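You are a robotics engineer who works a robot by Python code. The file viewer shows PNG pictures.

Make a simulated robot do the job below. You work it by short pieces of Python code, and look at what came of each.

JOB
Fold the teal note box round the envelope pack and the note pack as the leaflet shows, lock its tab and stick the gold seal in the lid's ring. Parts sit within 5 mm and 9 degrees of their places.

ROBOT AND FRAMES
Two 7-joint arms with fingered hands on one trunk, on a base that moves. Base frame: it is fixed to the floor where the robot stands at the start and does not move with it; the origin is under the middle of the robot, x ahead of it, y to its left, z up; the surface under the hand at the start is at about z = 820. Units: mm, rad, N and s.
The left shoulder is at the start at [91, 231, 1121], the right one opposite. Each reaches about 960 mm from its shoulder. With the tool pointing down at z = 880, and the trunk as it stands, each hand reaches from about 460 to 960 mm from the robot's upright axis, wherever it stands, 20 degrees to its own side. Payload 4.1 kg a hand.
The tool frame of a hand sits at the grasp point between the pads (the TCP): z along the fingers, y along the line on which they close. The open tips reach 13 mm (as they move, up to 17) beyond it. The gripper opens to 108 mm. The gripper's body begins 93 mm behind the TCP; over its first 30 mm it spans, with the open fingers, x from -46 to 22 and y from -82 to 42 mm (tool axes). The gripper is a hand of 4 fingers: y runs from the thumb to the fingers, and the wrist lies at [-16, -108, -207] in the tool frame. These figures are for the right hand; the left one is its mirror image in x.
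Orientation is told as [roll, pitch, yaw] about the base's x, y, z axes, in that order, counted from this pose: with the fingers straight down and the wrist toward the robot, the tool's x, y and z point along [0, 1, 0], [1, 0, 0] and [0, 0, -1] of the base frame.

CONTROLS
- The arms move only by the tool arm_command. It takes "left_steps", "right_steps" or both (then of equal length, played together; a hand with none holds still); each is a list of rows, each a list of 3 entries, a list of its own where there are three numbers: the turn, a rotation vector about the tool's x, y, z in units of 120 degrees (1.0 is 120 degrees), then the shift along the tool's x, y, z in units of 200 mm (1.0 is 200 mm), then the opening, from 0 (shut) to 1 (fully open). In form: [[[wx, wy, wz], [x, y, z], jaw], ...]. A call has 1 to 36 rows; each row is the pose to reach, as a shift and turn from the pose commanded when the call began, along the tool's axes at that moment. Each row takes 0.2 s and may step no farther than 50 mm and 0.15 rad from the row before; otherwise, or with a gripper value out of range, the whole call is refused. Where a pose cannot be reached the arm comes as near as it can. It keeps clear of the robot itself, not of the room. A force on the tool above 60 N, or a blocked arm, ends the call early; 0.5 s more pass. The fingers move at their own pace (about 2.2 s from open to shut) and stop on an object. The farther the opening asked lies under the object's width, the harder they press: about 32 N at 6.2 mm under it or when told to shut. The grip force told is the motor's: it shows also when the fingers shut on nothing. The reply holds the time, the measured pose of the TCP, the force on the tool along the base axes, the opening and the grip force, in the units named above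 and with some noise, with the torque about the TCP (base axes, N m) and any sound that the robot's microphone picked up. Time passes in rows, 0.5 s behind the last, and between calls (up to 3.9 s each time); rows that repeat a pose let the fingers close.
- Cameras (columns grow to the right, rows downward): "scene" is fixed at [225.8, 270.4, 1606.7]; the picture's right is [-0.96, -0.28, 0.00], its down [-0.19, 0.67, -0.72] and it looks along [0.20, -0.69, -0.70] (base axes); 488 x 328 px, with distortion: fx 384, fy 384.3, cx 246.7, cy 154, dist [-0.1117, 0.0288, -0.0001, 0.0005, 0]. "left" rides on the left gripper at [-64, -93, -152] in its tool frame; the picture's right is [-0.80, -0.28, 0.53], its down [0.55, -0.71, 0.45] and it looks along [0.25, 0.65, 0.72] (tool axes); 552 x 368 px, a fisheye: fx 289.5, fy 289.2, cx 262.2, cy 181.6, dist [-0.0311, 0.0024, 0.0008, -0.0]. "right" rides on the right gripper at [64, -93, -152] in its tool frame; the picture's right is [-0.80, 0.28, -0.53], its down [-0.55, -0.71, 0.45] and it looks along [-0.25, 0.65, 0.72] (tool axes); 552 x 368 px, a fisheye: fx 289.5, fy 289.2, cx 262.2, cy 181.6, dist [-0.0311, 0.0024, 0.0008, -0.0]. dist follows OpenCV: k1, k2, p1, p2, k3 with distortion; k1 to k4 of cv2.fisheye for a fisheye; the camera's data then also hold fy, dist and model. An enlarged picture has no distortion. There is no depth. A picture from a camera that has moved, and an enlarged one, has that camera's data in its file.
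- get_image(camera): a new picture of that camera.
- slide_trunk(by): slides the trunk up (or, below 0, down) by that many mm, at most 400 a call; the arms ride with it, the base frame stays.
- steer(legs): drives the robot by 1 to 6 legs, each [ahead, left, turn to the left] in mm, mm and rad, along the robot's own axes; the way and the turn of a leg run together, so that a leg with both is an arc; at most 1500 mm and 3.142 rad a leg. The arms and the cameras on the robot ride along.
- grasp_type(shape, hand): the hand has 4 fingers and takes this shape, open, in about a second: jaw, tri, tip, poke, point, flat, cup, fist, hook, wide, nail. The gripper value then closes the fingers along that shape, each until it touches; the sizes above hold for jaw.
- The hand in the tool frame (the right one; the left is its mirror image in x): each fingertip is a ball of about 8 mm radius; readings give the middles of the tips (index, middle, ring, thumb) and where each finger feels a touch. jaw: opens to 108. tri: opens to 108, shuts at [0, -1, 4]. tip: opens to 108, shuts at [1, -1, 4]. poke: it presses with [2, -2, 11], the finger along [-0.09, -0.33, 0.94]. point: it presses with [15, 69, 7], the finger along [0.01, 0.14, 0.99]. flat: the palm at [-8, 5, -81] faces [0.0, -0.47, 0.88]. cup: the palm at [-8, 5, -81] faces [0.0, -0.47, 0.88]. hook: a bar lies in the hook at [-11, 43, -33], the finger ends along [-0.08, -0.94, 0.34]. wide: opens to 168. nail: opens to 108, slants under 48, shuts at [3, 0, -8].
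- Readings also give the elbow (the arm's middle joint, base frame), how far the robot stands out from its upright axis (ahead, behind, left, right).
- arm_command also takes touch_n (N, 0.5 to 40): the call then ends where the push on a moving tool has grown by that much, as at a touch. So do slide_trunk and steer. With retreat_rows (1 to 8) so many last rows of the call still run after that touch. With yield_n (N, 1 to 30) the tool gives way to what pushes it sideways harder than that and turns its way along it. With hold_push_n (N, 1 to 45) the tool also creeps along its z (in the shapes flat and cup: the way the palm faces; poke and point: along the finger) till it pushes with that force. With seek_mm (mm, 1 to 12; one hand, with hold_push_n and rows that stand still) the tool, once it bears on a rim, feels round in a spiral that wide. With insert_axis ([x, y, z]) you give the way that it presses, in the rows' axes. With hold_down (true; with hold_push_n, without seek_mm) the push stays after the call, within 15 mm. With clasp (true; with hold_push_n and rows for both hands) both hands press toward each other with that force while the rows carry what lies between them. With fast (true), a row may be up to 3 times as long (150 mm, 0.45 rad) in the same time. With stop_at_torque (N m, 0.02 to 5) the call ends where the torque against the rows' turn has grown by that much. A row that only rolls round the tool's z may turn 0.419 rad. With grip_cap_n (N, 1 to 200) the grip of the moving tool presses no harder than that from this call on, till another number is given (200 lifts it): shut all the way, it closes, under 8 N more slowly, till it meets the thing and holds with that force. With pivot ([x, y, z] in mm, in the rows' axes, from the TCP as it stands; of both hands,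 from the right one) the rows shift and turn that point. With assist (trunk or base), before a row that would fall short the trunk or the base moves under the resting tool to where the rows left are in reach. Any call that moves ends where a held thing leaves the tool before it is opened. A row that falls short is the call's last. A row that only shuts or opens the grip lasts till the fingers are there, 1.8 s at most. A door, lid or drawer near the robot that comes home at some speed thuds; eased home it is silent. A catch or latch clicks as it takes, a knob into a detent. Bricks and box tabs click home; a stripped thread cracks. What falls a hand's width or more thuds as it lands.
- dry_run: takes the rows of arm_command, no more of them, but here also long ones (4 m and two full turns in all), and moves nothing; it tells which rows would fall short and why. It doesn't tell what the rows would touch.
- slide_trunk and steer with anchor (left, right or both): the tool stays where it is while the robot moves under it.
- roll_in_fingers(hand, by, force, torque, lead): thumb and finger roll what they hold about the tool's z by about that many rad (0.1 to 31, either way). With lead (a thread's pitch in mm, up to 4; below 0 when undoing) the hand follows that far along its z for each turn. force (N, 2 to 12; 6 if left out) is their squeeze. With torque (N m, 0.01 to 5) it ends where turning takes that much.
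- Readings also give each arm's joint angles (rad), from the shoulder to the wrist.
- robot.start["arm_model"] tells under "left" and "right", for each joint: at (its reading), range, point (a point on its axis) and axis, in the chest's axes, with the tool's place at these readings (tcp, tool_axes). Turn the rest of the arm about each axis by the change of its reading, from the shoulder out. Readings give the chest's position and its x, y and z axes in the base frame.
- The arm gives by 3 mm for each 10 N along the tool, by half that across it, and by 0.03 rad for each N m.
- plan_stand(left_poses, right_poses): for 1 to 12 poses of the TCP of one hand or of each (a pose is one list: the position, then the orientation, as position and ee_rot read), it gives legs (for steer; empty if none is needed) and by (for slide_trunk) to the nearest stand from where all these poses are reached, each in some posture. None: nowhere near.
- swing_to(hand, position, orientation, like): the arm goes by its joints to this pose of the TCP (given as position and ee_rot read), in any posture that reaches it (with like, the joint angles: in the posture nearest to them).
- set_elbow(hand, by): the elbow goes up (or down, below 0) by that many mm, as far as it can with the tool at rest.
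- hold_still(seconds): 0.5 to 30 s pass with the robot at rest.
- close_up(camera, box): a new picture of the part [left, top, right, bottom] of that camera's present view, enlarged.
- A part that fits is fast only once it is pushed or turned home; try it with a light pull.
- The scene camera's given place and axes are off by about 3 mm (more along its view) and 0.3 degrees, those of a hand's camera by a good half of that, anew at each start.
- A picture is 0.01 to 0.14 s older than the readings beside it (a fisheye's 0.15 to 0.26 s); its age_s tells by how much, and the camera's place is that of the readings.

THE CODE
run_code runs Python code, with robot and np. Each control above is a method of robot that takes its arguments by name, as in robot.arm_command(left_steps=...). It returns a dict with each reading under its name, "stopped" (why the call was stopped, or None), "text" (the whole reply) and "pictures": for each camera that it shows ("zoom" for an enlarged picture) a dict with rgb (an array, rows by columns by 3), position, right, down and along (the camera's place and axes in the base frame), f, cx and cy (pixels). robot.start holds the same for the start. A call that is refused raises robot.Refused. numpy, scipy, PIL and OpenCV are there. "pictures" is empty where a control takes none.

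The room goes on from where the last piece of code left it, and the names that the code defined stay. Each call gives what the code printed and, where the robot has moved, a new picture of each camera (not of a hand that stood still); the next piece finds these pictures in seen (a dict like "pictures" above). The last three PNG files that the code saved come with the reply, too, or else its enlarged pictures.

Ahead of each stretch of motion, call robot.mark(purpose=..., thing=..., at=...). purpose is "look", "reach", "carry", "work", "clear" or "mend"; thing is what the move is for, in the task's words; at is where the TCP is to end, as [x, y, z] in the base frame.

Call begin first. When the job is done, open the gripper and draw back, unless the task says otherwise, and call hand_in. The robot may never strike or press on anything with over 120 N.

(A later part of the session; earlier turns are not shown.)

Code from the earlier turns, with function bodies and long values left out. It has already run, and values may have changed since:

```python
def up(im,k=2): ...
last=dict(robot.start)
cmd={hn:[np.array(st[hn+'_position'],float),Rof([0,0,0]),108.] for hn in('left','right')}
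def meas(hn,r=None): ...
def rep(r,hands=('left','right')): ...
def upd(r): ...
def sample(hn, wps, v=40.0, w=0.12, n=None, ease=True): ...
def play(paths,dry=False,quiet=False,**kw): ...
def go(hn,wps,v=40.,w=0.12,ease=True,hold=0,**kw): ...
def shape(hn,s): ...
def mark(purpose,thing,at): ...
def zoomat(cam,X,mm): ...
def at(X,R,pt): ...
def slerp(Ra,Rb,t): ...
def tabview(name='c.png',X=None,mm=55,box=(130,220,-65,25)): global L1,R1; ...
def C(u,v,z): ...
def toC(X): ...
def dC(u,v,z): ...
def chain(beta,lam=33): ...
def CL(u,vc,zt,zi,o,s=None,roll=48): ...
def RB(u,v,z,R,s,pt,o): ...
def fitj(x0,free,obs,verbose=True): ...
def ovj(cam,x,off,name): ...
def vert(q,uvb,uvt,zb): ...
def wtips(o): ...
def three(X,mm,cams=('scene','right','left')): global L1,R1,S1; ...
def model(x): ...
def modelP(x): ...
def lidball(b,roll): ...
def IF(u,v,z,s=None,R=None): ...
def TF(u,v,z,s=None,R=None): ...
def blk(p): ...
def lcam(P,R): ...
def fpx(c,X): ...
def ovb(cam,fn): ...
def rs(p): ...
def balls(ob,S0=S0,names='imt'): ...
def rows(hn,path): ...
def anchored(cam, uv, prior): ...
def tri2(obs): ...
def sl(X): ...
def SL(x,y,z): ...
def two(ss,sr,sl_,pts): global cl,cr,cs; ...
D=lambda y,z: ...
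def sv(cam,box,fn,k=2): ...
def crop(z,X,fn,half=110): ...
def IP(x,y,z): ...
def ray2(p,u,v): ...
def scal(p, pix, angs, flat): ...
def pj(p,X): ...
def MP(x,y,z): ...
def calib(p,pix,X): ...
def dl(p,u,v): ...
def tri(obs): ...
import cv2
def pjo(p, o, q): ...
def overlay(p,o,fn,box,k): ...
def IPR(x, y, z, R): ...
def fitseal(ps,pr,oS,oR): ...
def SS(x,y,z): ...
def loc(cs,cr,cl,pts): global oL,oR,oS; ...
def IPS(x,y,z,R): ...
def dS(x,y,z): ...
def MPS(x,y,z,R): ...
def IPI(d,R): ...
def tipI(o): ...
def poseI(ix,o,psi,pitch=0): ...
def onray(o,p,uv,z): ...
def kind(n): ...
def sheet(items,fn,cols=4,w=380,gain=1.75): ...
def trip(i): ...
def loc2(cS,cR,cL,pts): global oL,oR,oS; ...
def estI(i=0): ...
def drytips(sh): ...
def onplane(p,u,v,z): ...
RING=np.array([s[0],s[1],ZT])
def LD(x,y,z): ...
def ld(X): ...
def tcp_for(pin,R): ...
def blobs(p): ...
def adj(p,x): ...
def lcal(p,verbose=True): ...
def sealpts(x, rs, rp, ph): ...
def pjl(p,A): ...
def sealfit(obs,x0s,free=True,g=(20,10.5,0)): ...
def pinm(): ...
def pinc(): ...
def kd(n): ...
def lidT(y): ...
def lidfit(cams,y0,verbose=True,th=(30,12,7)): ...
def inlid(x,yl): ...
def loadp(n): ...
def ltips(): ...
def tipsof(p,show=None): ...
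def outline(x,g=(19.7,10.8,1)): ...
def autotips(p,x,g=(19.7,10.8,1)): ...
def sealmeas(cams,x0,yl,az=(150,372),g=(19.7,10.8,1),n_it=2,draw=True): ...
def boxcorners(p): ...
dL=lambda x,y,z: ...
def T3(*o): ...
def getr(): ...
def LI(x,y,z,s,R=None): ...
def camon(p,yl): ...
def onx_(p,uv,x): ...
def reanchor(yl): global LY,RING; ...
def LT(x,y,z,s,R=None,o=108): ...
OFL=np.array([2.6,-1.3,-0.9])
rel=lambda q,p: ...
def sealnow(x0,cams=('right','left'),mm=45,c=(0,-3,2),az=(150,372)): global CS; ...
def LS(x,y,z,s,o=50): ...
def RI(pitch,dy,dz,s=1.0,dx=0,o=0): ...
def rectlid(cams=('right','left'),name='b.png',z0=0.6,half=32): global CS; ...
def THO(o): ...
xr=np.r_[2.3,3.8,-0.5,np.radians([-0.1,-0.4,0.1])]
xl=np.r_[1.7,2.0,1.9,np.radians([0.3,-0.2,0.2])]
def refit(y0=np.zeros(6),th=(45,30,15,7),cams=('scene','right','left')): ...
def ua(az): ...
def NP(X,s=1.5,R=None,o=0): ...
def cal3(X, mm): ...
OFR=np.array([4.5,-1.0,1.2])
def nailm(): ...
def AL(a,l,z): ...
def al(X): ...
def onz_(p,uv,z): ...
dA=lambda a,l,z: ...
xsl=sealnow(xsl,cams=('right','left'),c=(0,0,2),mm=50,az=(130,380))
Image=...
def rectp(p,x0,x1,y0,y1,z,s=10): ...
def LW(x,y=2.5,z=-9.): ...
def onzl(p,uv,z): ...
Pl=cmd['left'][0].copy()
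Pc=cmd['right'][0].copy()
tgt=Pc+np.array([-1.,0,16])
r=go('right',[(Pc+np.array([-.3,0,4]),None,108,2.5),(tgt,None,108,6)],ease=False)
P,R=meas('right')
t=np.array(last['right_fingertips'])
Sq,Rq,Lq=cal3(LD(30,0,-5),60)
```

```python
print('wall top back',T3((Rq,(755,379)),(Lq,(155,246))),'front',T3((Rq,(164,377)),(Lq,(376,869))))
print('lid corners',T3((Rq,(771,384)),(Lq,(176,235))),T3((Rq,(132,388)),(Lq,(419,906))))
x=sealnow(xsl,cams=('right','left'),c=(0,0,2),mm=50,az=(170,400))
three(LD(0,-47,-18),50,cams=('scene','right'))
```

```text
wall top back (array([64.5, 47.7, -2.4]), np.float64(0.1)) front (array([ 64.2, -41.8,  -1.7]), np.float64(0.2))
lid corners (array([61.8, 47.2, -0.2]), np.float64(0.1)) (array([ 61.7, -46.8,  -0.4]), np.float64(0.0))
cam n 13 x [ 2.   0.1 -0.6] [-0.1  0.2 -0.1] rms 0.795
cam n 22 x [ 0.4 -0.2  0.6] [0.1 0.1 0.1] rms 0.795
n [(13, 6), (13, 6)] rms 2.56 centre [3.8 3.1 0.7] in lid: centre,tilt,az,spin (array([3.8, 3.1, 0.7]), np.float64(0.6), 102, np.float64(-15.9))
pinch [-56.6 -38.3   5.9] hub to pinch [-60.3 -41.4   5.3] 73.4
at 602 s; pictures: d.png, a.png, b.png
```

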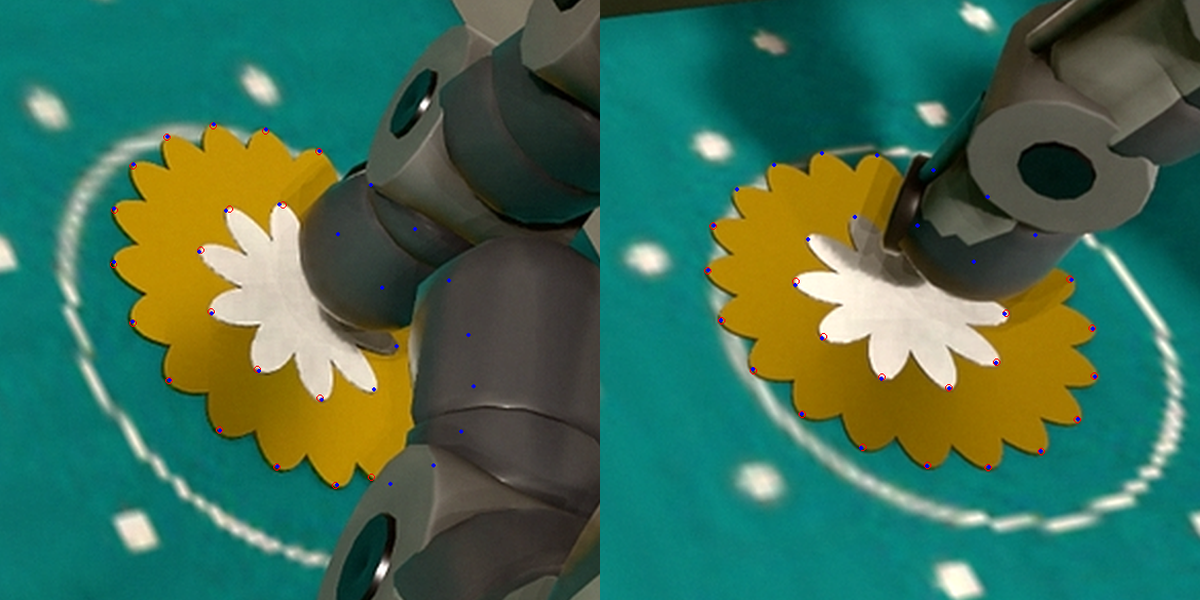

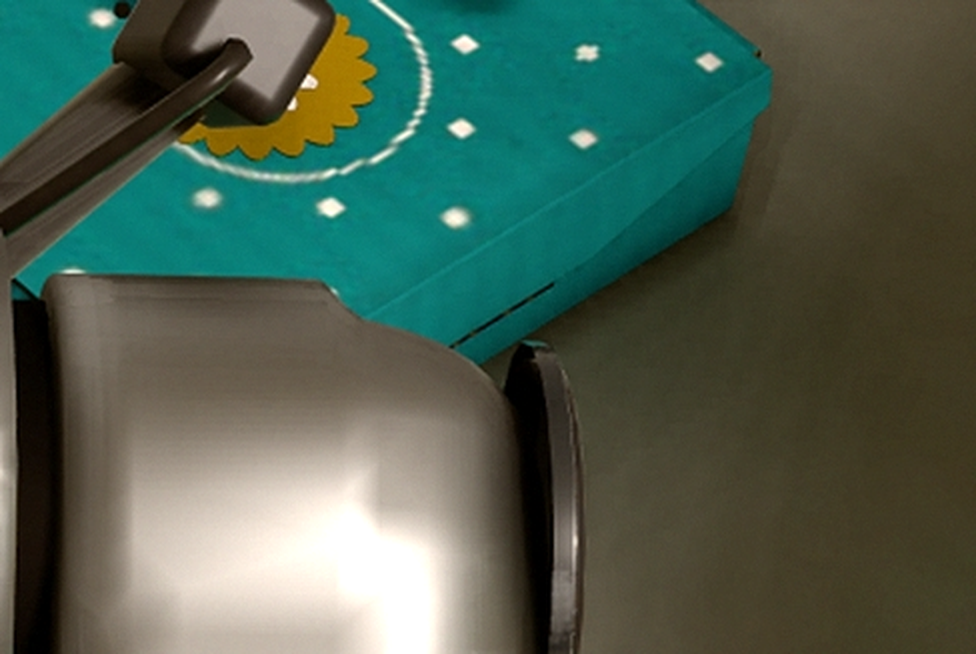

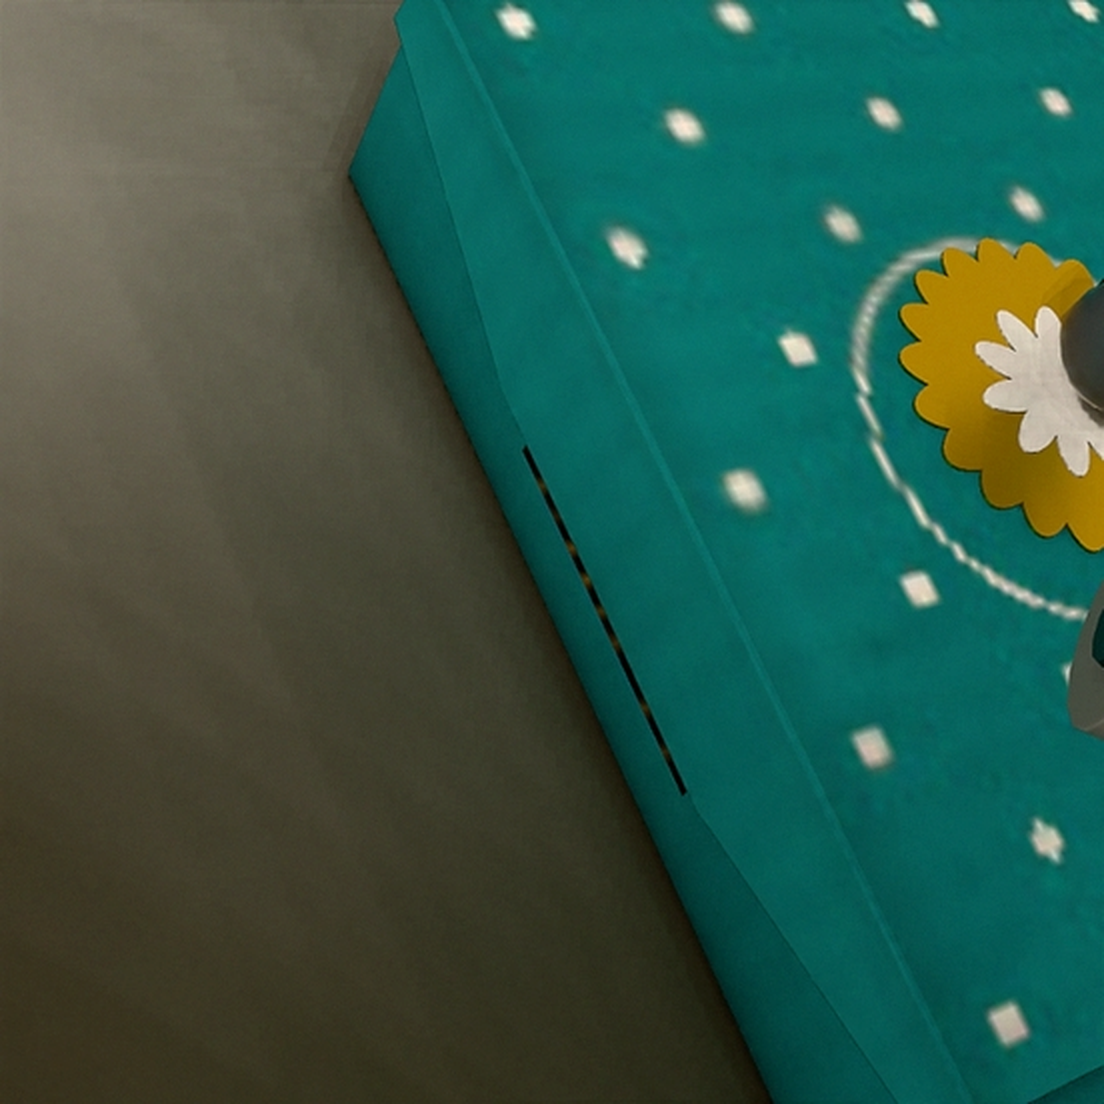

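```python
P,R=meas('right'); t=np.array(last['right_fingertips']); B0=ld(P+R@t[0])+OFR
Pc,Rc=cmd['right'][0].copy(),cmd['right'][1].copy()
def PB(b): return Pc+LD(*b)-LD(*B0)
path=[]; prev=B0[:2].copy(); first=True
for a in (227,137,47,317):
    q=np.array([3.8,3.1])+13*np.array([np.cos(np.radians(a)),np.sin(np.radians(a))])
    seq=[(0.35,13.3),(0.8,12.5)] if first else [(0,8.),(0.1,12.5),(0.7,13.)]
    seq+=[(1,10.5),(1,6.),(1,3.),(1,3.)]
    for s_,z in seq: path.append((PB(np.r_[prev+(q-prev)*s_,z]),Rc,108.))
    prev=q; first=False
for z in (7,13,20): path.append((PB(np.r_[prev,z]),Rc,108.))
print(len(path))
mark('work','gold seal',path[-1][0])
r=play({'right':path})
rep(r,('left',))
refit()
x=sealnow(xsl,cams=('right','left'),c=(0,0,2),mm=50,az=(170,400))
Sq,Rq,Lq=cal3(LD(15,0,-5),70)
```

```text
30
t 608.3 stopped None
right [267.4, -489.5, 874.8] rot [-0.1 -3.8  3.6] F [-0.6, -0.6, 0.5] T [-0.01, 0.0, 0.01] open 103.7 grip 0.1
   tips [[15.6, 68.3, -0.2], [-11.0, -6.8, -60.7], [-26.5, -11.0, -66.7], [10.8, 34.3, -28.6]] cmd-meas [-1.9 -1.1 -3.9]
  > right joints allow a turn about the tool's z of: [1.396, -1.222]
t 608.3 stopped None
left [372.1, -428.7, 851.2] rot [-39.8  -0.9 -33.7] F [0.0, -0.3, -0.1] T [0.02, -0.04, -0.01] open 51.2 grip 0.1
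   tips [[-0.4, 33.8, 3.7], [10.2, -3.7, -51.0], [26.8, -7.7, -59.9], [2.5, -32.9, 3.4]] cmd-meas [-0.1  1.1  1.3]
  > right joints allow a turn about the tool's z of: [1.396, -1.222]
lid [ 0.  -0.3  1.4 -0.1 -0.1 -0.2] offs [-0.   0.   0.   1.4 -0.6 -3.3 -0.4  0.4  1.2] n [15, 16, 22] rms 0.81
RING [ 329.4 -481.4  856.3] LY -35.63718332927881
cam n 11 x [ 2.7 -0.3 -3.8] [-0.1  0.4 -0. ] rms 0.81
cam n 20 x [-0.7  0.4  0.2] [0.1 0.  0.1] rms 0.78
n [(8, 5), (13, 5)] rms 2.06 centre [3.8 3.1 0.7] in lid: centre,tilt,az,spin (array([3.8, 3.1, 0.7]), np.float64(1.2), 111, np.float64(-15.8))
pinch [-41.8 -45.6  16.2] hub to pinch [-45.6 -48.7  15.5] 68.5
cam n 15 x [-0.4  1.3  0.7] [0. 0. 0.] rms 0.46499999999999997
cam n 13 x [ 2.6  0.2 -3.5] [-0.2  0.4 -0. ] rms 0.705
cam n 22 x [-0.5  0.5  0.2] [0.  0.1 0.1] rms 0.675
at 608 s; pictures: scene, right, a.png, b.png, c.png
```

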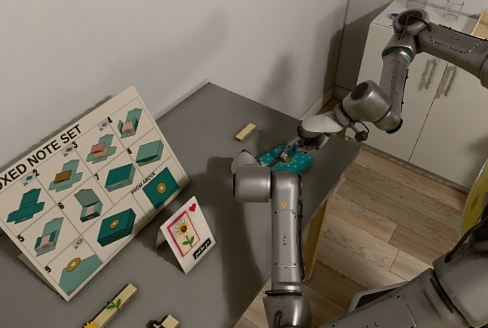

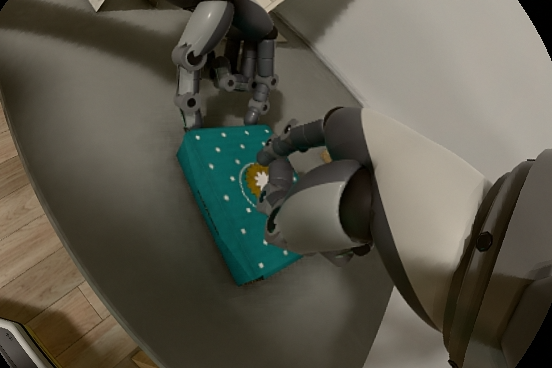

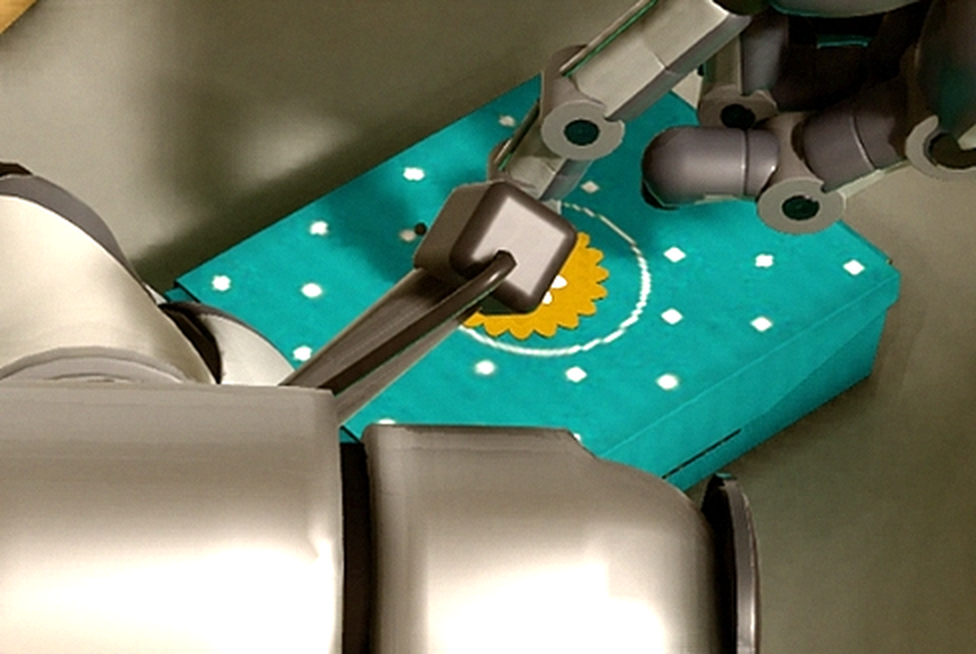

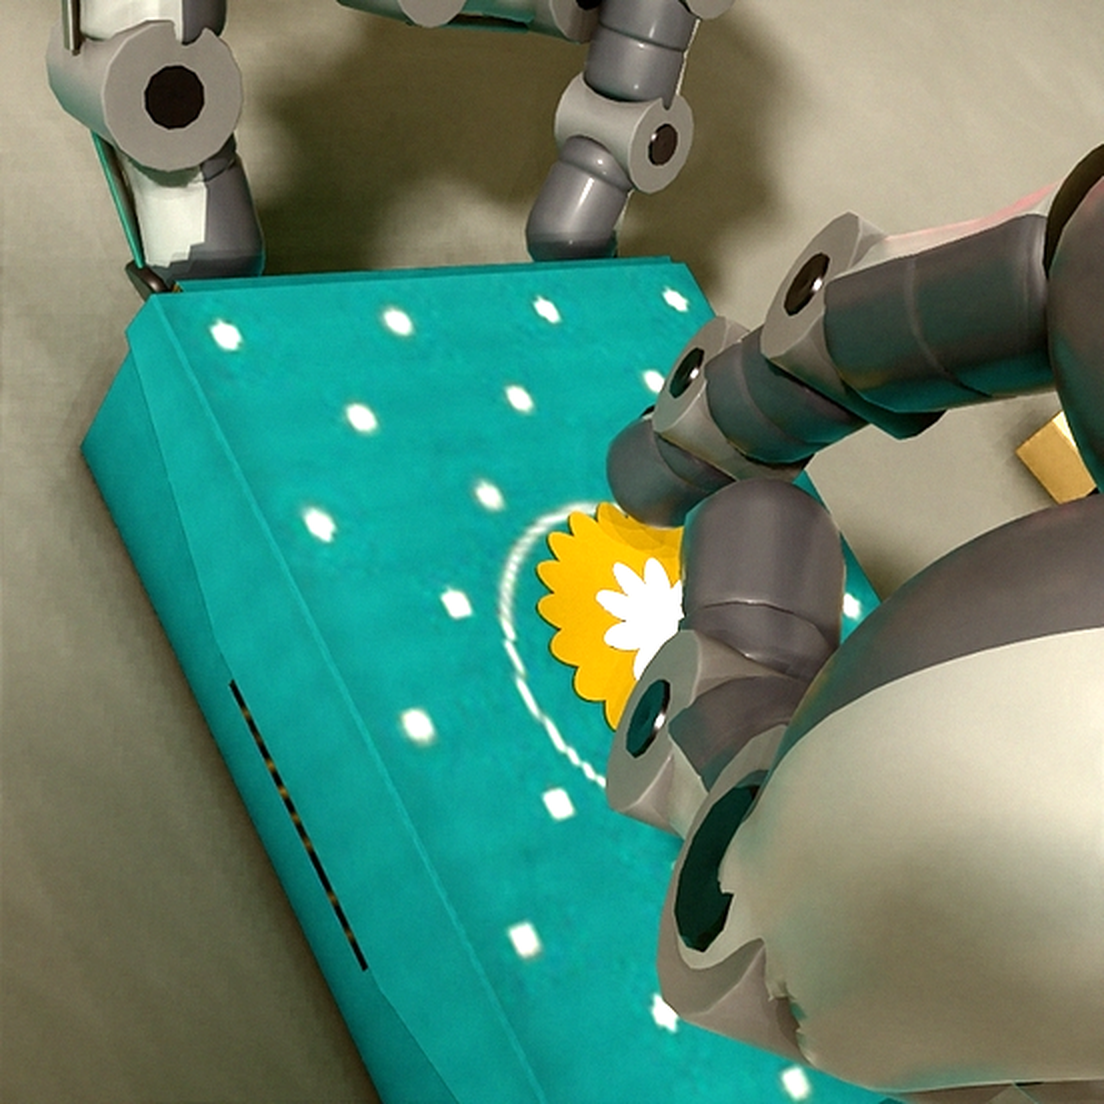

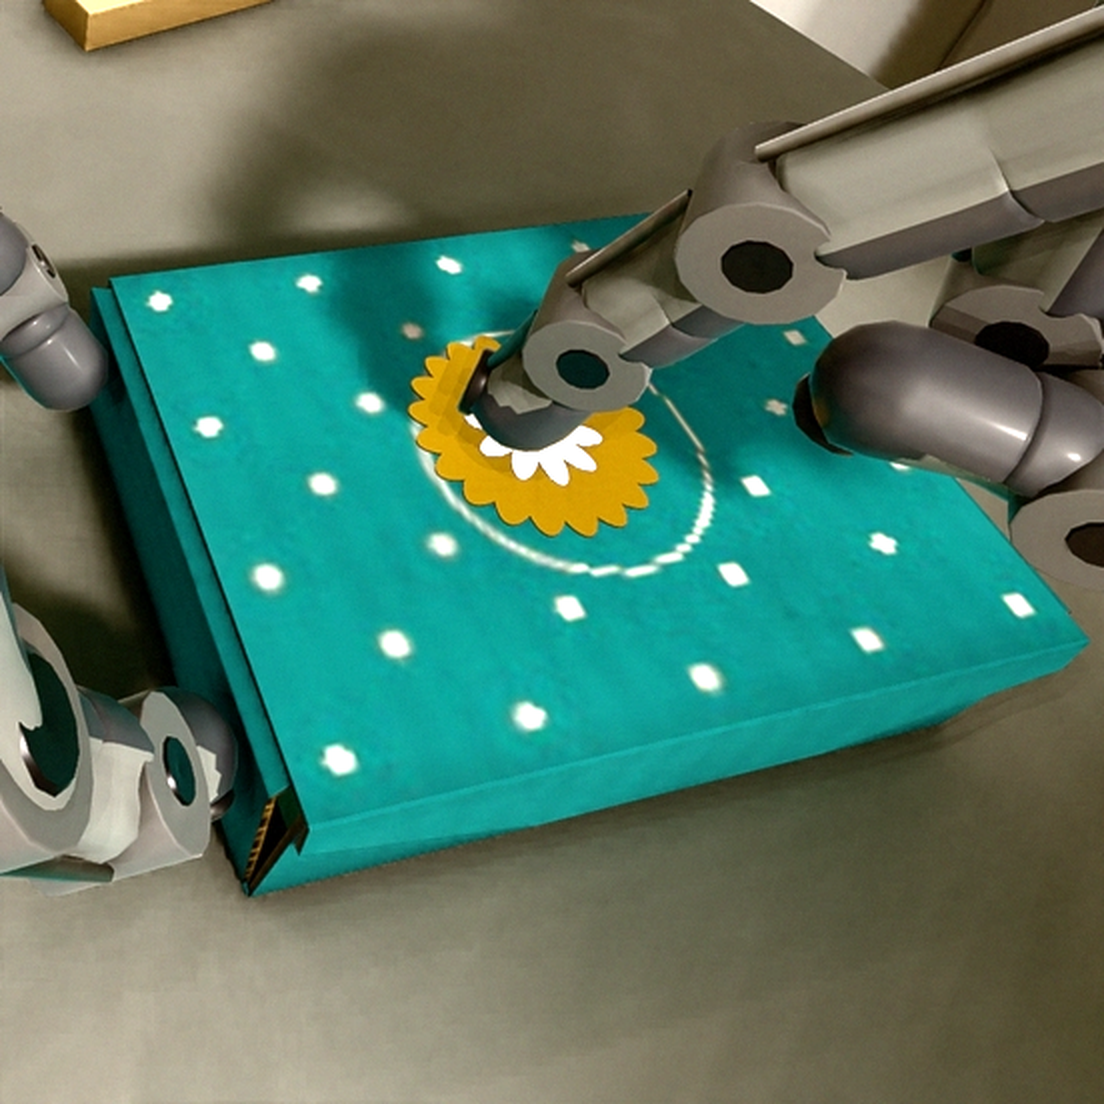

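```python
r=upd(robot.hold_still(seconds=0.5)); rep(r)
P,R=meas('right'); t=np.array(last['right_fingertips']); print('ball',(ld(P+R@t[0])+OFR).round(1))
```

```text
t 608.8 stopped None
left [372.0, -428.7, 850.9] rot [-39.8  -0.9 -33.7] F [0.9, 0.3, -1.0] T [-0.03, 0.02, 0.04] open 51.2 grip 0.0
   tips [[-0.4, 33.8, 3.7], [10.2, -3.7, -51.0], [26.8, -7.7, -59.9], [2.5, -32.9, 3.4]] cmd-meas [0.  1.1 1.6]
right [267.3, -489.6, 874.4] rot [-0.1 -3.7  3.6] F [-0.9, 0.4, -0.1] T [-0.01, 0.03, -0.01] open 103.7 grip 0.1
   tips [[15.6, 68.3, -0.2], [-11.0, -6.8, -60.7], [-26.5, -11.0, -66.7], [10.8, 34.3, -28.6]] cmd-meas [-1.8 -1.  -3.5]
  > left_mean force: [-0.21, -0.12, 0.16]
  > right_mean force: [0.05, -0.03, -0.06]
ball [16.8 -3.8 23.9]
at 609 s; pictures: scene
```

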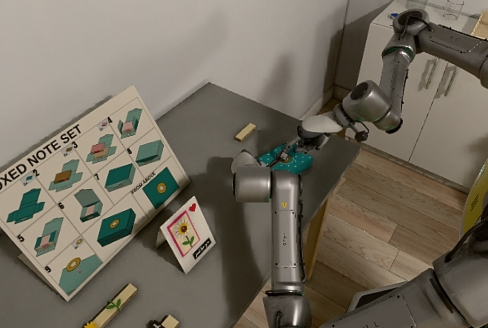

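```python
def ballnow():
    P,R=meas('right'); t=np.array(last['right_fingertips']); return ld(P+R@t[0])+OFR
cmd['right']=[meas('right')[0],cmd['right'][1],108.]
mark('work','gold seal',at(LD(*(np.array([3.8,3.1,8])-OFR)),cmd['right'][1],[15,68,0]))
for a in (317,47,137,227):
    B0=ballnow(); Pc,Rc=cmd['right'][0].copy(),cmd['right'][1].copy()
    q=np.array([3.8,3.1])+13*np.array([np.cos(np.radians(a)),np.sin(np.radians(a))])
    if a==317: seq=[(0.4,20),(0.8,15.5),(1,11.5)]
    else: seq=[(0.25,max(B0[2],13.5)),(0.5,13.5),(0.75,13),(0.95,12),(1,10)]
    seq+=[(1,7.5),(1,5),(1,2.5),(1,0),(1,-1.5),(1,3),(1,7)]
    path=[(Pc+LD(*np.r_[B0[:2]+(q-B0[:2])*s_,z])-LD(*B0),Rc,108.) for s_,z in seq]
    r=play({'right':path},touch_n=3,retreat_rows=2,quiet=True)
    print(a,q.round(1),r['time_s'],r['stopped'],'ball',ballnow().round(1),r['right_ft_force'])
    print([l for l in r['text'].split('\n') if 'touch' in l or 'sound' in l or 'heard' in l])
    if not r['stopped']: break
    cmd['right']=[meas('right')[0],Rc,108.]
refit()
x=sealnow(xsl,cams=('right','left'),c=(0,0,2),mm=50,az=(200,440))
```

```text
317 [13.3 -5.8] 611.4 None ball [13.5 -4.9 14.4] [0.6, -0.7, 0.6]
['a touch in row 7; it went on from row 9']
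lid [-0.2  0.5  0.8  0.  -0.3 -0.1] offs [ 0.   0.   0.  -1.2 -0.5 -3.9  0.1 -0.1  0.7] n [15, 13, 23] rms 0.85
RING [ 329.7 -481.8  856.3] LY -35.66788820319785
cam n 12 x [-0.1 -0.1 -2.5] [ 0.   0.6 -0.1] rms 0.63
cam n 20 x [-0.  -0.3  0.7] [0.1 0.1 0.1] rms 0.75
n [(6, 1), (14, 0)] rms 2.24 centre [3.8 3.2 0.6] in lid: centre,tilt,az,spin (array([3.8, 3.2, 0.6]), np.float64(0.7), 104, np.float64(-16.0))
pinch [-45.  -47.2   6. ] hub to pinch [-48.8 -50.3   5.4] 70.3
at 611 s; pictures: scene, right, d.png
```

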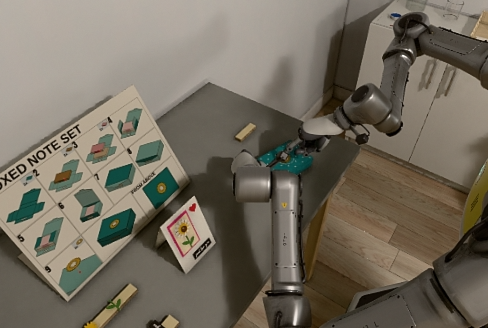

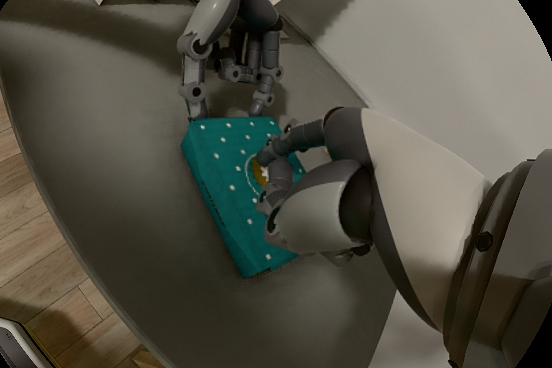

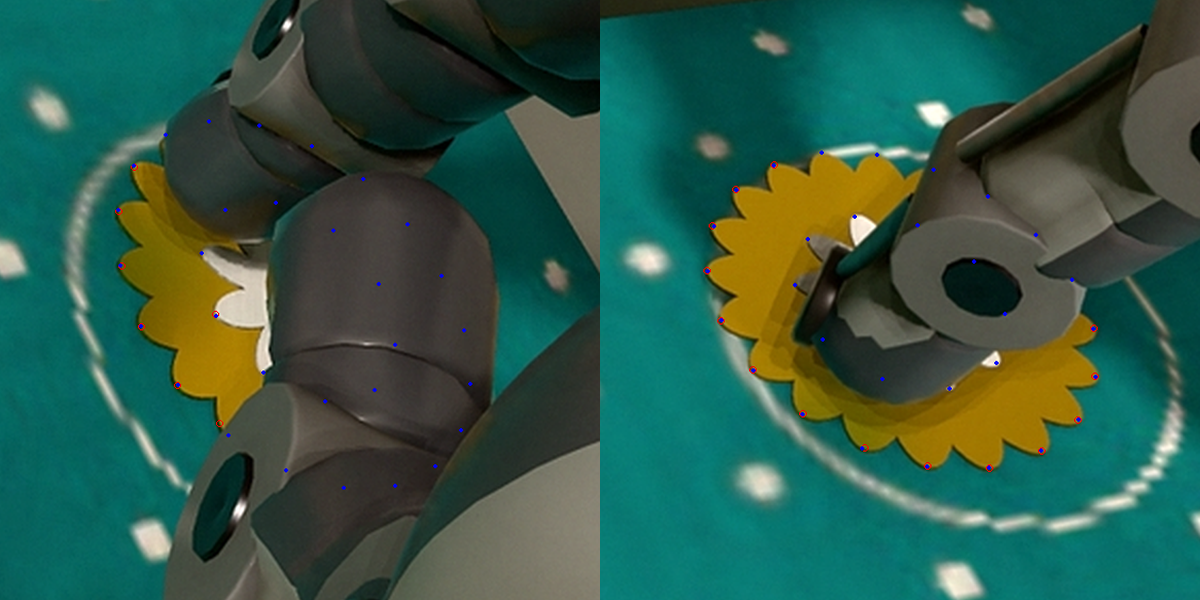

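```python
cmd['right']=[meas('right')[0],cmd['right'][1],108.]
mark('work','gold seal',at(LD(*(np.array([-5,-6,8])-OFR)),cmd['right'][1],[15,68,0]))
for a in (47,137,227):
    B0=ballnow(); Pc,Rc=cmd['right'][0].copy(),cmd['right'][1].copy()
    q=np.array([3.8,3.1])+13*np.array([np.cos(np.radians(a)),np.sin(np.radians(a))])
    seq=[(0.25,max(B0[2],13.5)),(0.5,14),(0.75,13.5),(0.95,12),(1,9)]
    seq+=[(1,6),(1,3),(1,0.5),(1,-2),(1,2.5),(1,6.5)]
    path=[(Pc+LD(*np.r_[B0[:2]+(q-B0[:2])*s_,z])-LD(*B0),Rc,108.) for s_,z in seq]
    r=play({'right':path},touch_n=3,retreat_rows=2,quiet=True)
    print(a,q.round(1),r['time_s'],r['stopped'],'ball',ballnow().round(1),r['right_ft_force'])
    tl_=[l for l in r['text'].split('\n') if 'touch' in l or 'sound' in l or 'heard' in l]; print(tl_)
    cmd['right']=[meas('right')[0],Rc,108.]
    if r['stopped']: break
rep(r)
refit()
x=sealnow(xsl,cams=('right','left'),c=(0,0,2),mm=50,az=(250,450))
```

```text
47 [12.7 12.6] 614.3 None ball [10.1  9.8 13. ] [0.0, 0.0, -0.7]
['a touch in row 8; it went on from row 10']
137 [-5.7 12. ] 617.4 None ball [-5.3 12.8 14.1] [0.2, 0.3, -0.2]
['a touch in row 9; it went on from row 10']
227 [-5.1 -6.4] 620.5 None ball [-4.5 -8.  12.7] [0.4, 0.3, -0.3]
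['a touch in row 9; it went on from row 10']
t 620.5 stopped None
left [372.0, -428.8, 851.0] rot [-39.6  -0.9 -33.7] F [0.3, 0.1, -0.4] T [-0.02, -0.03, -0.01] open 51.2 grip 0.0
   tips [[-0.4, 33.8, 3.7], [10.2, -3.7, -51.0], [26.8, -7.7, -59.9], [2.5, -32.9, 3.4]] cmd-meas [0.  1.2 1.5]
right [253.8, -504.6, 864.1] rot [ 0.  -3.8  3.6] F [0.4, 0.3, -0.3] T [-0.06, 0.0, -0.03] open 103.7 grip 0.1
   tips [[15.5, 66.1, 0.7], [-11.0, -6.8, -60.7], [-26.5, -11.0, -66.7], [10.8, 34.3, -28.6]] cmd-meas [0. 0. 0.]
  > right joints allow a turn about the tool's z of: [1.396, -1.222]
  > a touch in row 9; it went on from row 10
lid [-0.3 -0.1  0.9  0.  -0.2 -0.2] offs [-0.   0.   0.   1.6  0.  -1.7 -0.2 -0.   0.8] n [16, 16, 24] rms 0.7
RING [ 329.5 -482.   856.3] LY -35.683163800322326
cam n 14 x [ 2.9  0.4 -1.3] [-0.   0.4 -0.1] rms 0.795
cam n 21 x [-0.2 -0.1  0.5] [0.1 0.1 0.1] rms 0.9450000000000001
n [(9, 4), (11, 5)] rms 1.18 centre [3.7 3.2 0.7] in lid: centre,tilt,az,spin (array([3.7, 3.2, 0.7]), np.float64(1.0), 131, np.float64(-15.9))
pinch [-61.6 -48.2   5.5] hub to pinch [-65.3 -51.4   4.8] 83.3
at 620 s; pictures: scene, right, d.png
```

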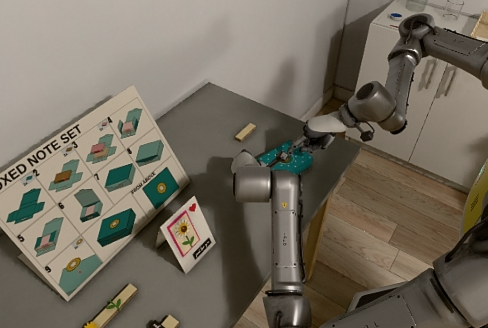

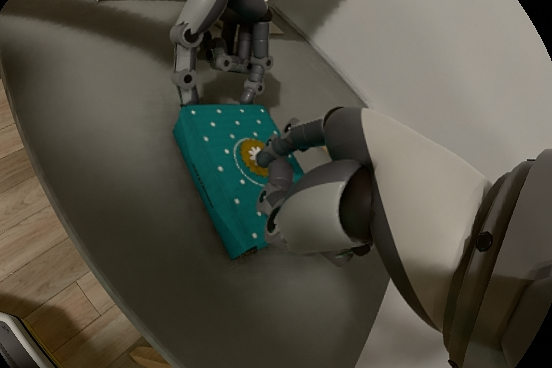

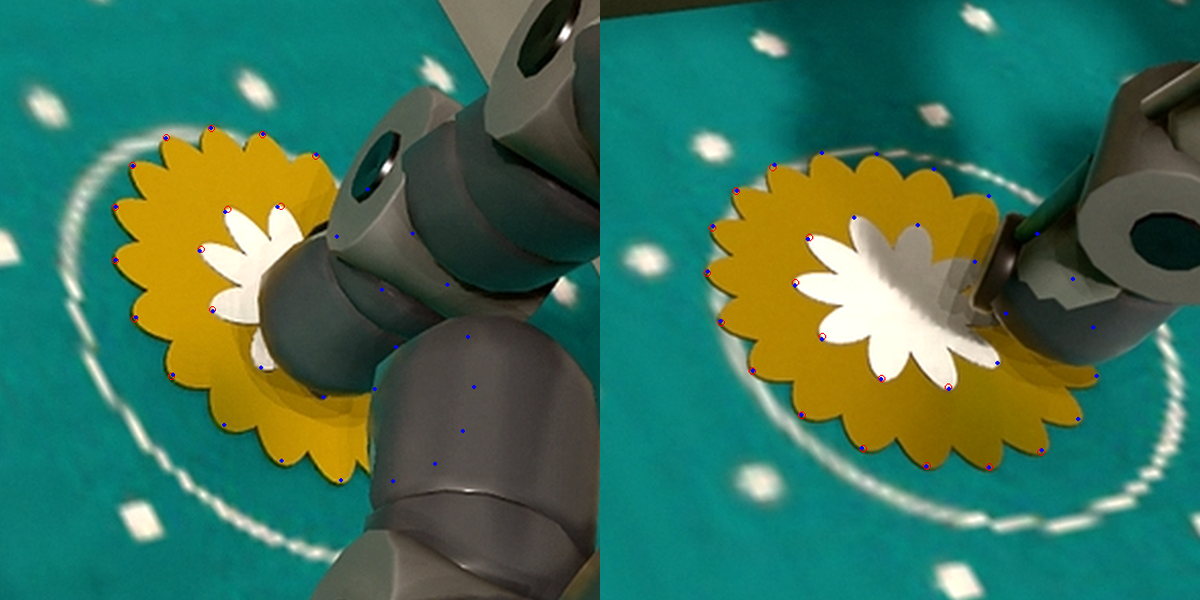

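```python
Pr,Rr_=cmd['right'][0].copy(),cmd['right'][1].copy(); Pl,Rl=cmd['left'][0].copy(),cmd['left'][1].copy()
ER=Pr+np.array([20,-130,95.]); EL=Pl+(LD(55,-15,110)-RING)
pr=sample('right',[(Pr+np.array([0,-6,22.]),None,108,16),(ER,None,108,32)])
pl=sample('left',[(Pl+(LD(16,0,3)-RING),None,52,10),(EL,None,108,24)])
print(len(pr),len(pl),ER.round(0),EL.round(0),ld(ER+Rr_@[64,-93,-152]).round(0),ld(EL+Rl@[-64,-93,-152]).round(0))
r=play({'right':pr,'left':pl},dry=True)
print(last.get('right_elbow'),last.get('left_elbow'))
```

```text
7 8 [ 274. -635.  959.] [ 392. -374.  962.] [-172.  -76.  248.] [ 170. -109.  262.]
every row is in reach
left fingertips at the last pose, as now bent (base frame): [[418.0, -395.0, 959.0], [410.0, -338.0, 995.0], [417.0, -320.0, 991.0], [364.0, -356.0, 957.0]]
right fingertips at the last pose, as now bent (base frame): [[339.0, -617.0, 965.0], [263.0, -647.0, 1021.0], [260.0, -664.0, 1027.0], [305.0, -623.0, 992.0]]
[13.2, -846.7, 1100.0] [189.1, 36.7, 901.2]
at 620 s; pictures: scene
```

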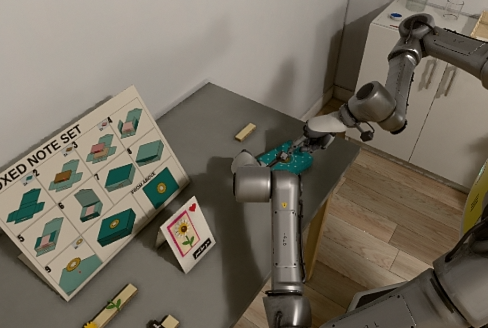

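```python
ps=robot.get_image(camera='scene')['pictures']['scene']
def sc_on(u,v,z):
    K=np.array([[384,0,246.7],[0,384.3,154],[0,0,1.]]); n=cv2.undistortPoints(np.array([[[u,v]]],float),K,np.array([-0.1117,0.0288,-0.0001,0.0005,0]))[0,0]
    d=np.array(ps['right'])*n[0]+np.array(ps['down'])*n[1]+np.array(ps['along']); o=np.array(ps['position']); return o+d*(z-o[2])/d[2]
A_=sc_on(209,82,820); B_=sc_on(158,120,820); print('far edge',A_.round(0),B_.round(0),'near right corner',sc_on(360,148,820).round(0),'cabinet foot',sc_on(346,140,0).round(0),sc_on(470,200,0).round(0))
u_=(A_-B_)[:2]/np.linalg.norm((A_-B_)[:2]); dist=abs(np.cross(u_,np.array([339,-617])-B_[:2])); print('index to far edge line',round(float(dist)))
if dist>120:
    mark('clear','teal note box',ER)
    r=play({'right':pr,'left':pl})
    r=shape('right','jaw'); rep(r,('right',))
```

```text
far edge [ 684. -827.  820.] [ 769. -576.  820.] near right corner [ 128. -623.  820.] cabinet foot [  116. -1603.     0.] [ -605. -1302.     0.]
index to far edge line 394
t 622.6 stopped None
right [271.4, -637.0, 962.3] rot [ 0.  -3.8  3.6] F [-0.5, -0.2, -0.4] T [0.02, -0.04, 0.02] open 0.3 grip 0.0
   tips [[14.9, 67.4, -0.1], [-11.0, -6.8, -60.7], [-26.5, -11.0, -66.7], [10.8, 34.3, -28.6]] cmd-meas [ 2.4  2.4 -3.2]
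left [391.9, -375.4, 962.2] rot [-39.6  -1.  -33.6] F [0.3, -0.7, -0.8] T [0.01, 0.0, 0.02] open 96.4 grip 0.1
   tips [[0.4, 55.2, 3.3], [10.2, -3.7, -51.0], [26.8, -7.7, -59.9], [7.2, -55.9, 2.7]] cmd-meas [-0.   1.2  0.3]
  > left joints allow a turn about the tool's z of: [3.665, -2.967]
  > right joints allow a turn about the tool's z of: [1.745, -4.014]
t 623.5 stopped None
right [271.1, -636.9, 962.3] rot [ 0.  -3.8  3.6] F [0.0, 1.0, 0.6] T [0.03, -0.02, 0.02] open 101.6 grip 0.1
   tips [[8.1, 59.7, 3.9], [-10.2, 51.7, 5.7], [-28.1, 52.4, 2.5], [-7.9, -58.6, 2.4]] cmd-meas [ 2.7  2.3 -3.2]
at 624 s; pictures: scene, right, left
```

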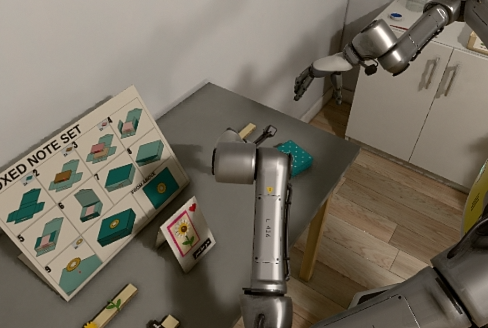

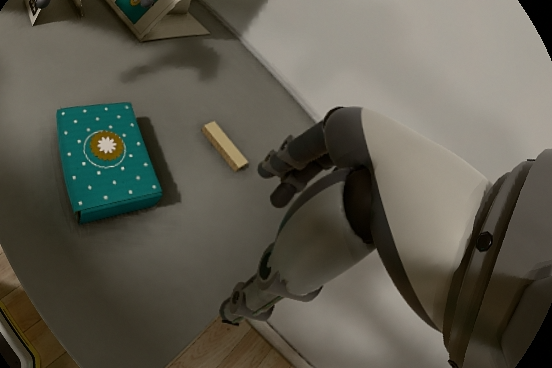

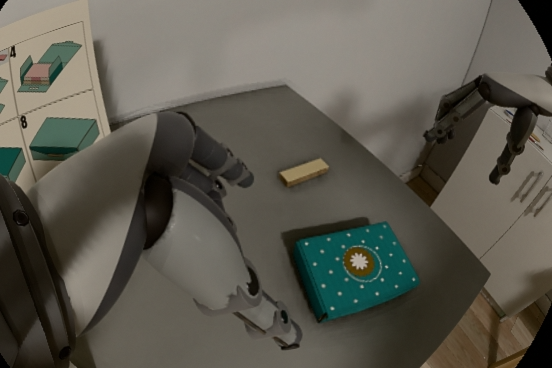

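```python
r=upd(robot.hold_still(seconds=3)); rep(r,())
refit(cams=('right','left'))
CW=[camon(adj(zoomat(k,LD(0,0,-10),80),{'right':xr,'left':xl}[k]),np.zeros(6)) for k in ('right','left')]
Rq,Lq=CW
for p,n in zip(CW,'ab'):
    Image.fromarray(up(np.clip(p['rgb']*2.2,0,255).astype(np.uint8),2)).save(n+'.png'); print(ld(p['position']).round(0))
x=sealnow(xsl,cams=('right','left'),c=(0,0,2),mm=60,az=(0,360))
```

```text
t 626.6 stopped None
  > left_mean force: [-0.02, 0.01, 0.01]
  > right_mean force: [0.04, 0.0, -0.11]
lid [-0.9 -0.   2.5 -0.1 -0.3 -0.3] offs [ 0.   0.  -0.1 -1.5 -1.1  1.9] n [28, 28] rms 0.89
RING [ 328.9 -482.8  856.3] LY -35.55286654413055
cam n 28 x [ 2.2  1.2 -0.2] [-0.2  0.6 -0.1] rms 0.585
cam n 28 x [-1.8 -1.   0.3] [0.1 0.1 0.2] rms 0.5549999999999999
[-168.  -78.  252.]
[ 169. -108.  265.]
cam n 28 x [ 2.5  1.4 -0.1] [-0.2  0.6 -0.1] rms 0.765
cam n 27 x [-2.  -1.   0.7] [0.1 0.  0.2] rms 0.705
n [(20, 10), (20, 10)] rms 0.93 centre [3.8 3.2 0.6] in lid: centre,tilt,az,spin (array([3.8, 3.2, 0.6]), np.float64(0.3), 106, np.float64(-15.9))
pinch [-158.    42.7  103.8] hub to pinch [-161.8   39.5  103.2] 195.9
at 627 s; pictures: scene, a.png, b.png, d.png
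```

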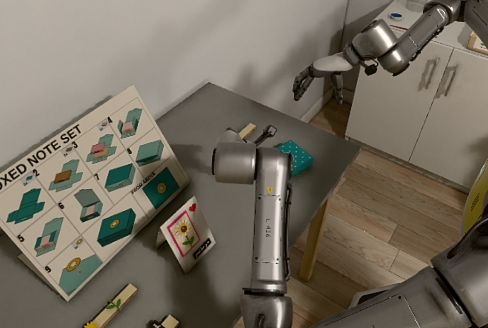

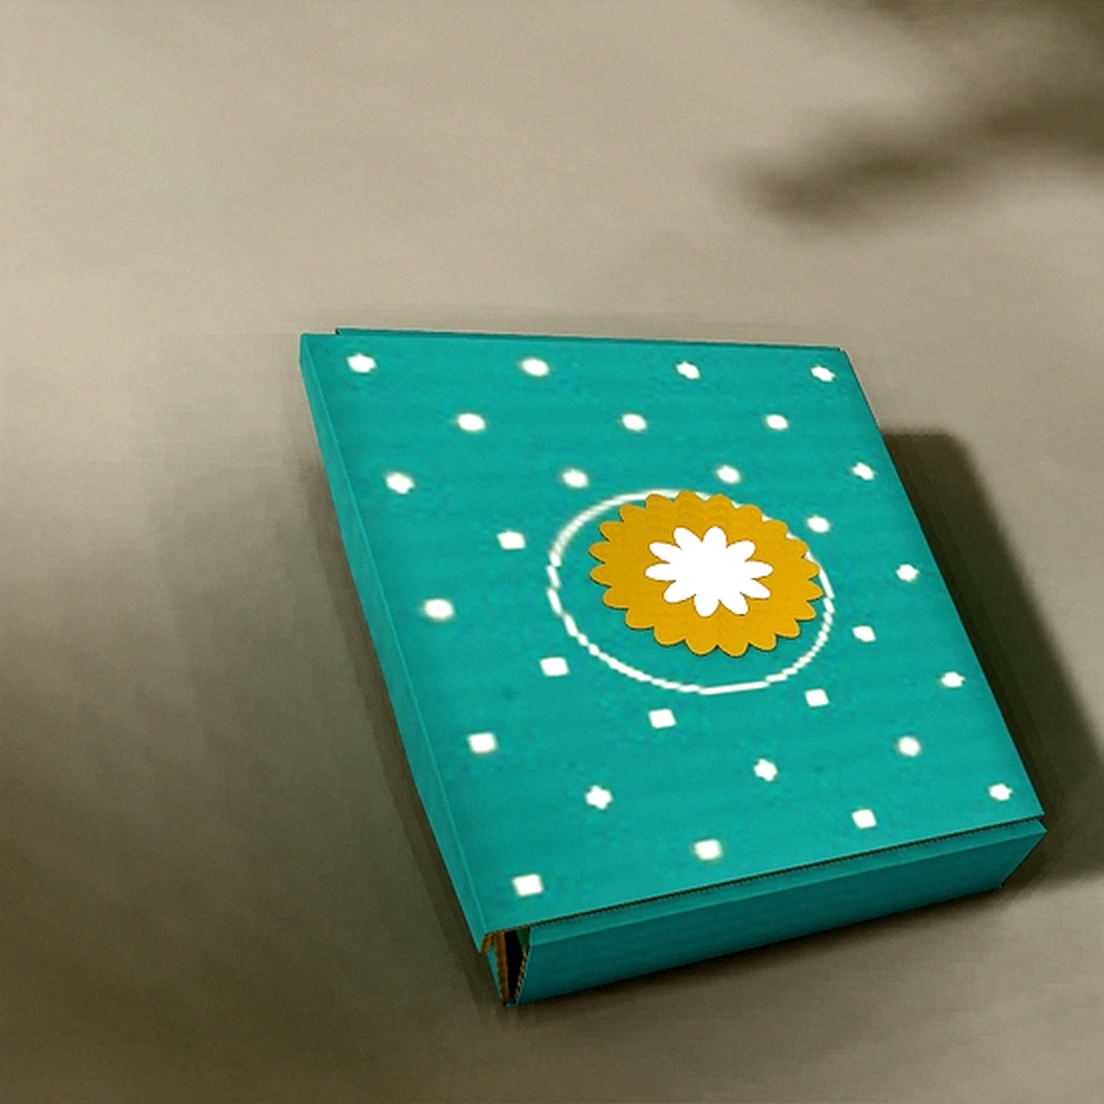

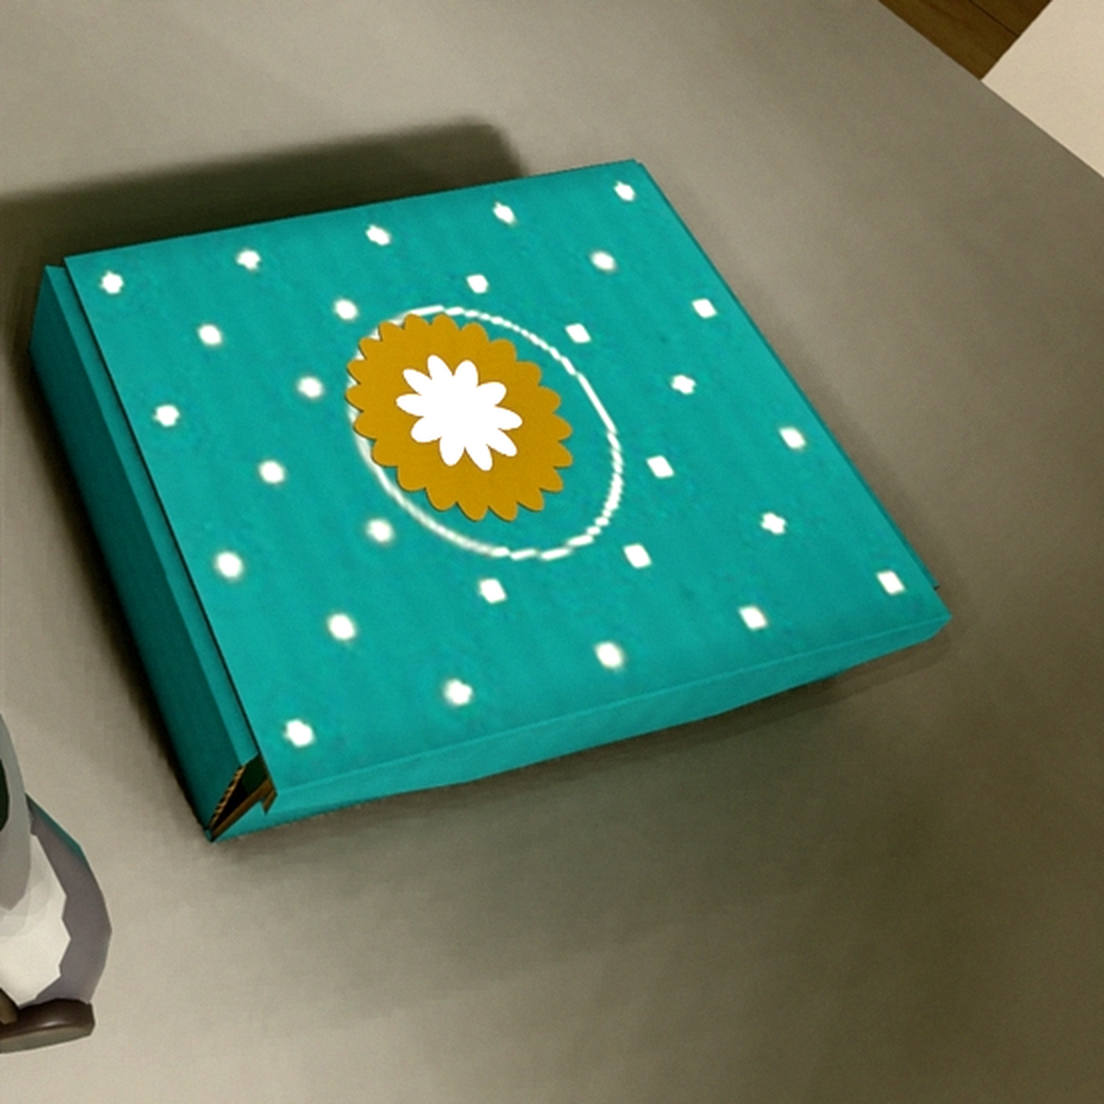

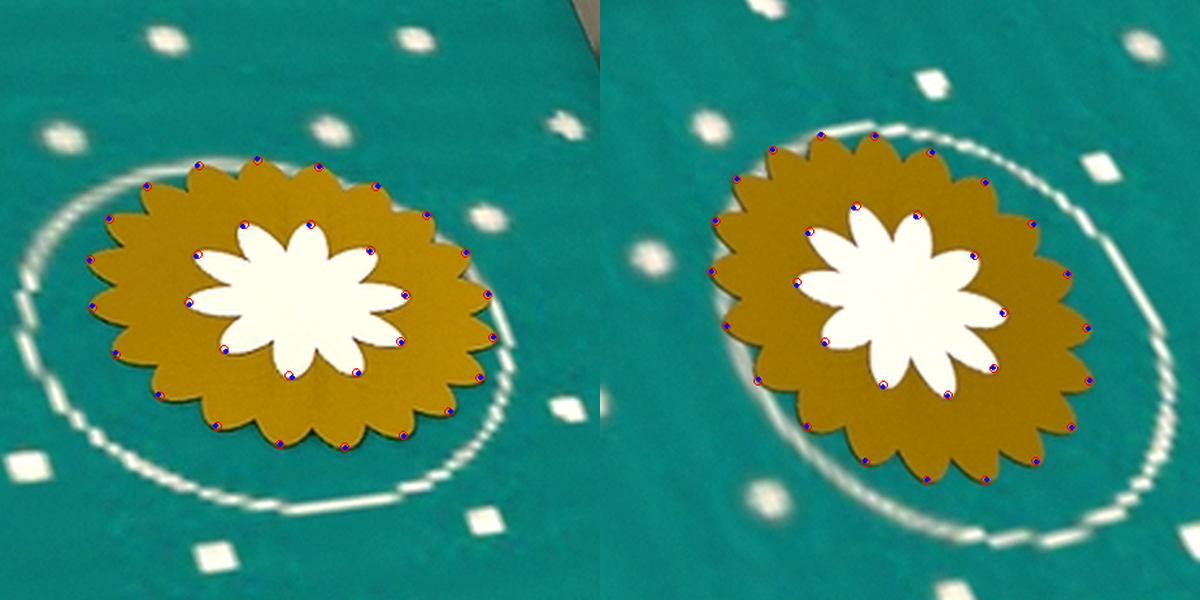

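```python
c1=T3((Rq,(301,334)),(Lq,(275,792))); c2=T3((Rq,(846,352)),(Lq,(64,256))); c3=T3((Rq,(1043,813)),(Lq,(634,159))); c4=T3((Rq,(484,934)),(Lq,(951,615)))
print('lid corners',c1,c2,c3,c4); m=np.mean([c[0] for c in (c1,c2,c3,c4)],0); print('middle',m.round(2),'seal off',(x[:2]-m[:2]).round(2),np.linalg.norm(x[:2]-m[:2]).round(2))
print('left wall top',T3((Rq,(337,328)),(Lq,(243,764))),T3((Rq,(839,348)),(Lq,(48,266))))
print('right wall top',T3((Rq,(530,945)),(Lq,(938,587))),T3((Rq,(1047,829)),(Lq,(641,161))))
print('right wall foot',onzl(Rq,(519,1003),-35),onzl(Rq,(1002,884),-35),'left foot',onzl(Lq,(208,832),-35),onzl(Lq,(27,353),-35))
for k,n,X in (('right','a',LD(-61,-44,-15)),('left','b',LD(61,-44,-15))):
    z=zoomat(k,X,30); Image.fromarray(up(np.clip(z['rgb']*2.6,0,255).astype(np.uint8),2)).save(n+'.png')
z=zoomat('scene',LD(0,-47,-15),60); Image.fromarray(up(np.clip(z['rgb']*2.2,0,255).astype(np.uint8),2)).save('c.png')
```

```text
lid corners (array([ 61.9, -46.9,  -0.7]), np.float64(0.1)) (array([61.7, 47.5, -0.2]), np.float64(0.0)) (array([-61.2,  47. ,  -0.1]), np.float64(0.1)) (array([-61.4, -47.1,  -0.5]), np.float64(0.2))
middle [ 0.2  0.1 -0.4] seal off [3.5 3.1] 4.68
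left wall top (array([ 64.6, -41.6,  -1.8]), np.float64(0.2)) (array([64.5, 47.3, -2.2]), np.float64(0.1))
right wall top (array([-64.2, -41.8,  -2.4]), np.float64(0.0)) (array([-64.1,  47.4,  -2.1]), np.float64(0.0))
right wall foot [-61.5 -41.2 -35. ] [-61.4  48.7 -35. ] left foot [ 61.6 -42.  -35. ] [ 62.6  47.9 -35. ]
at 627 s; pictures: a.png, b.png, c.png
```

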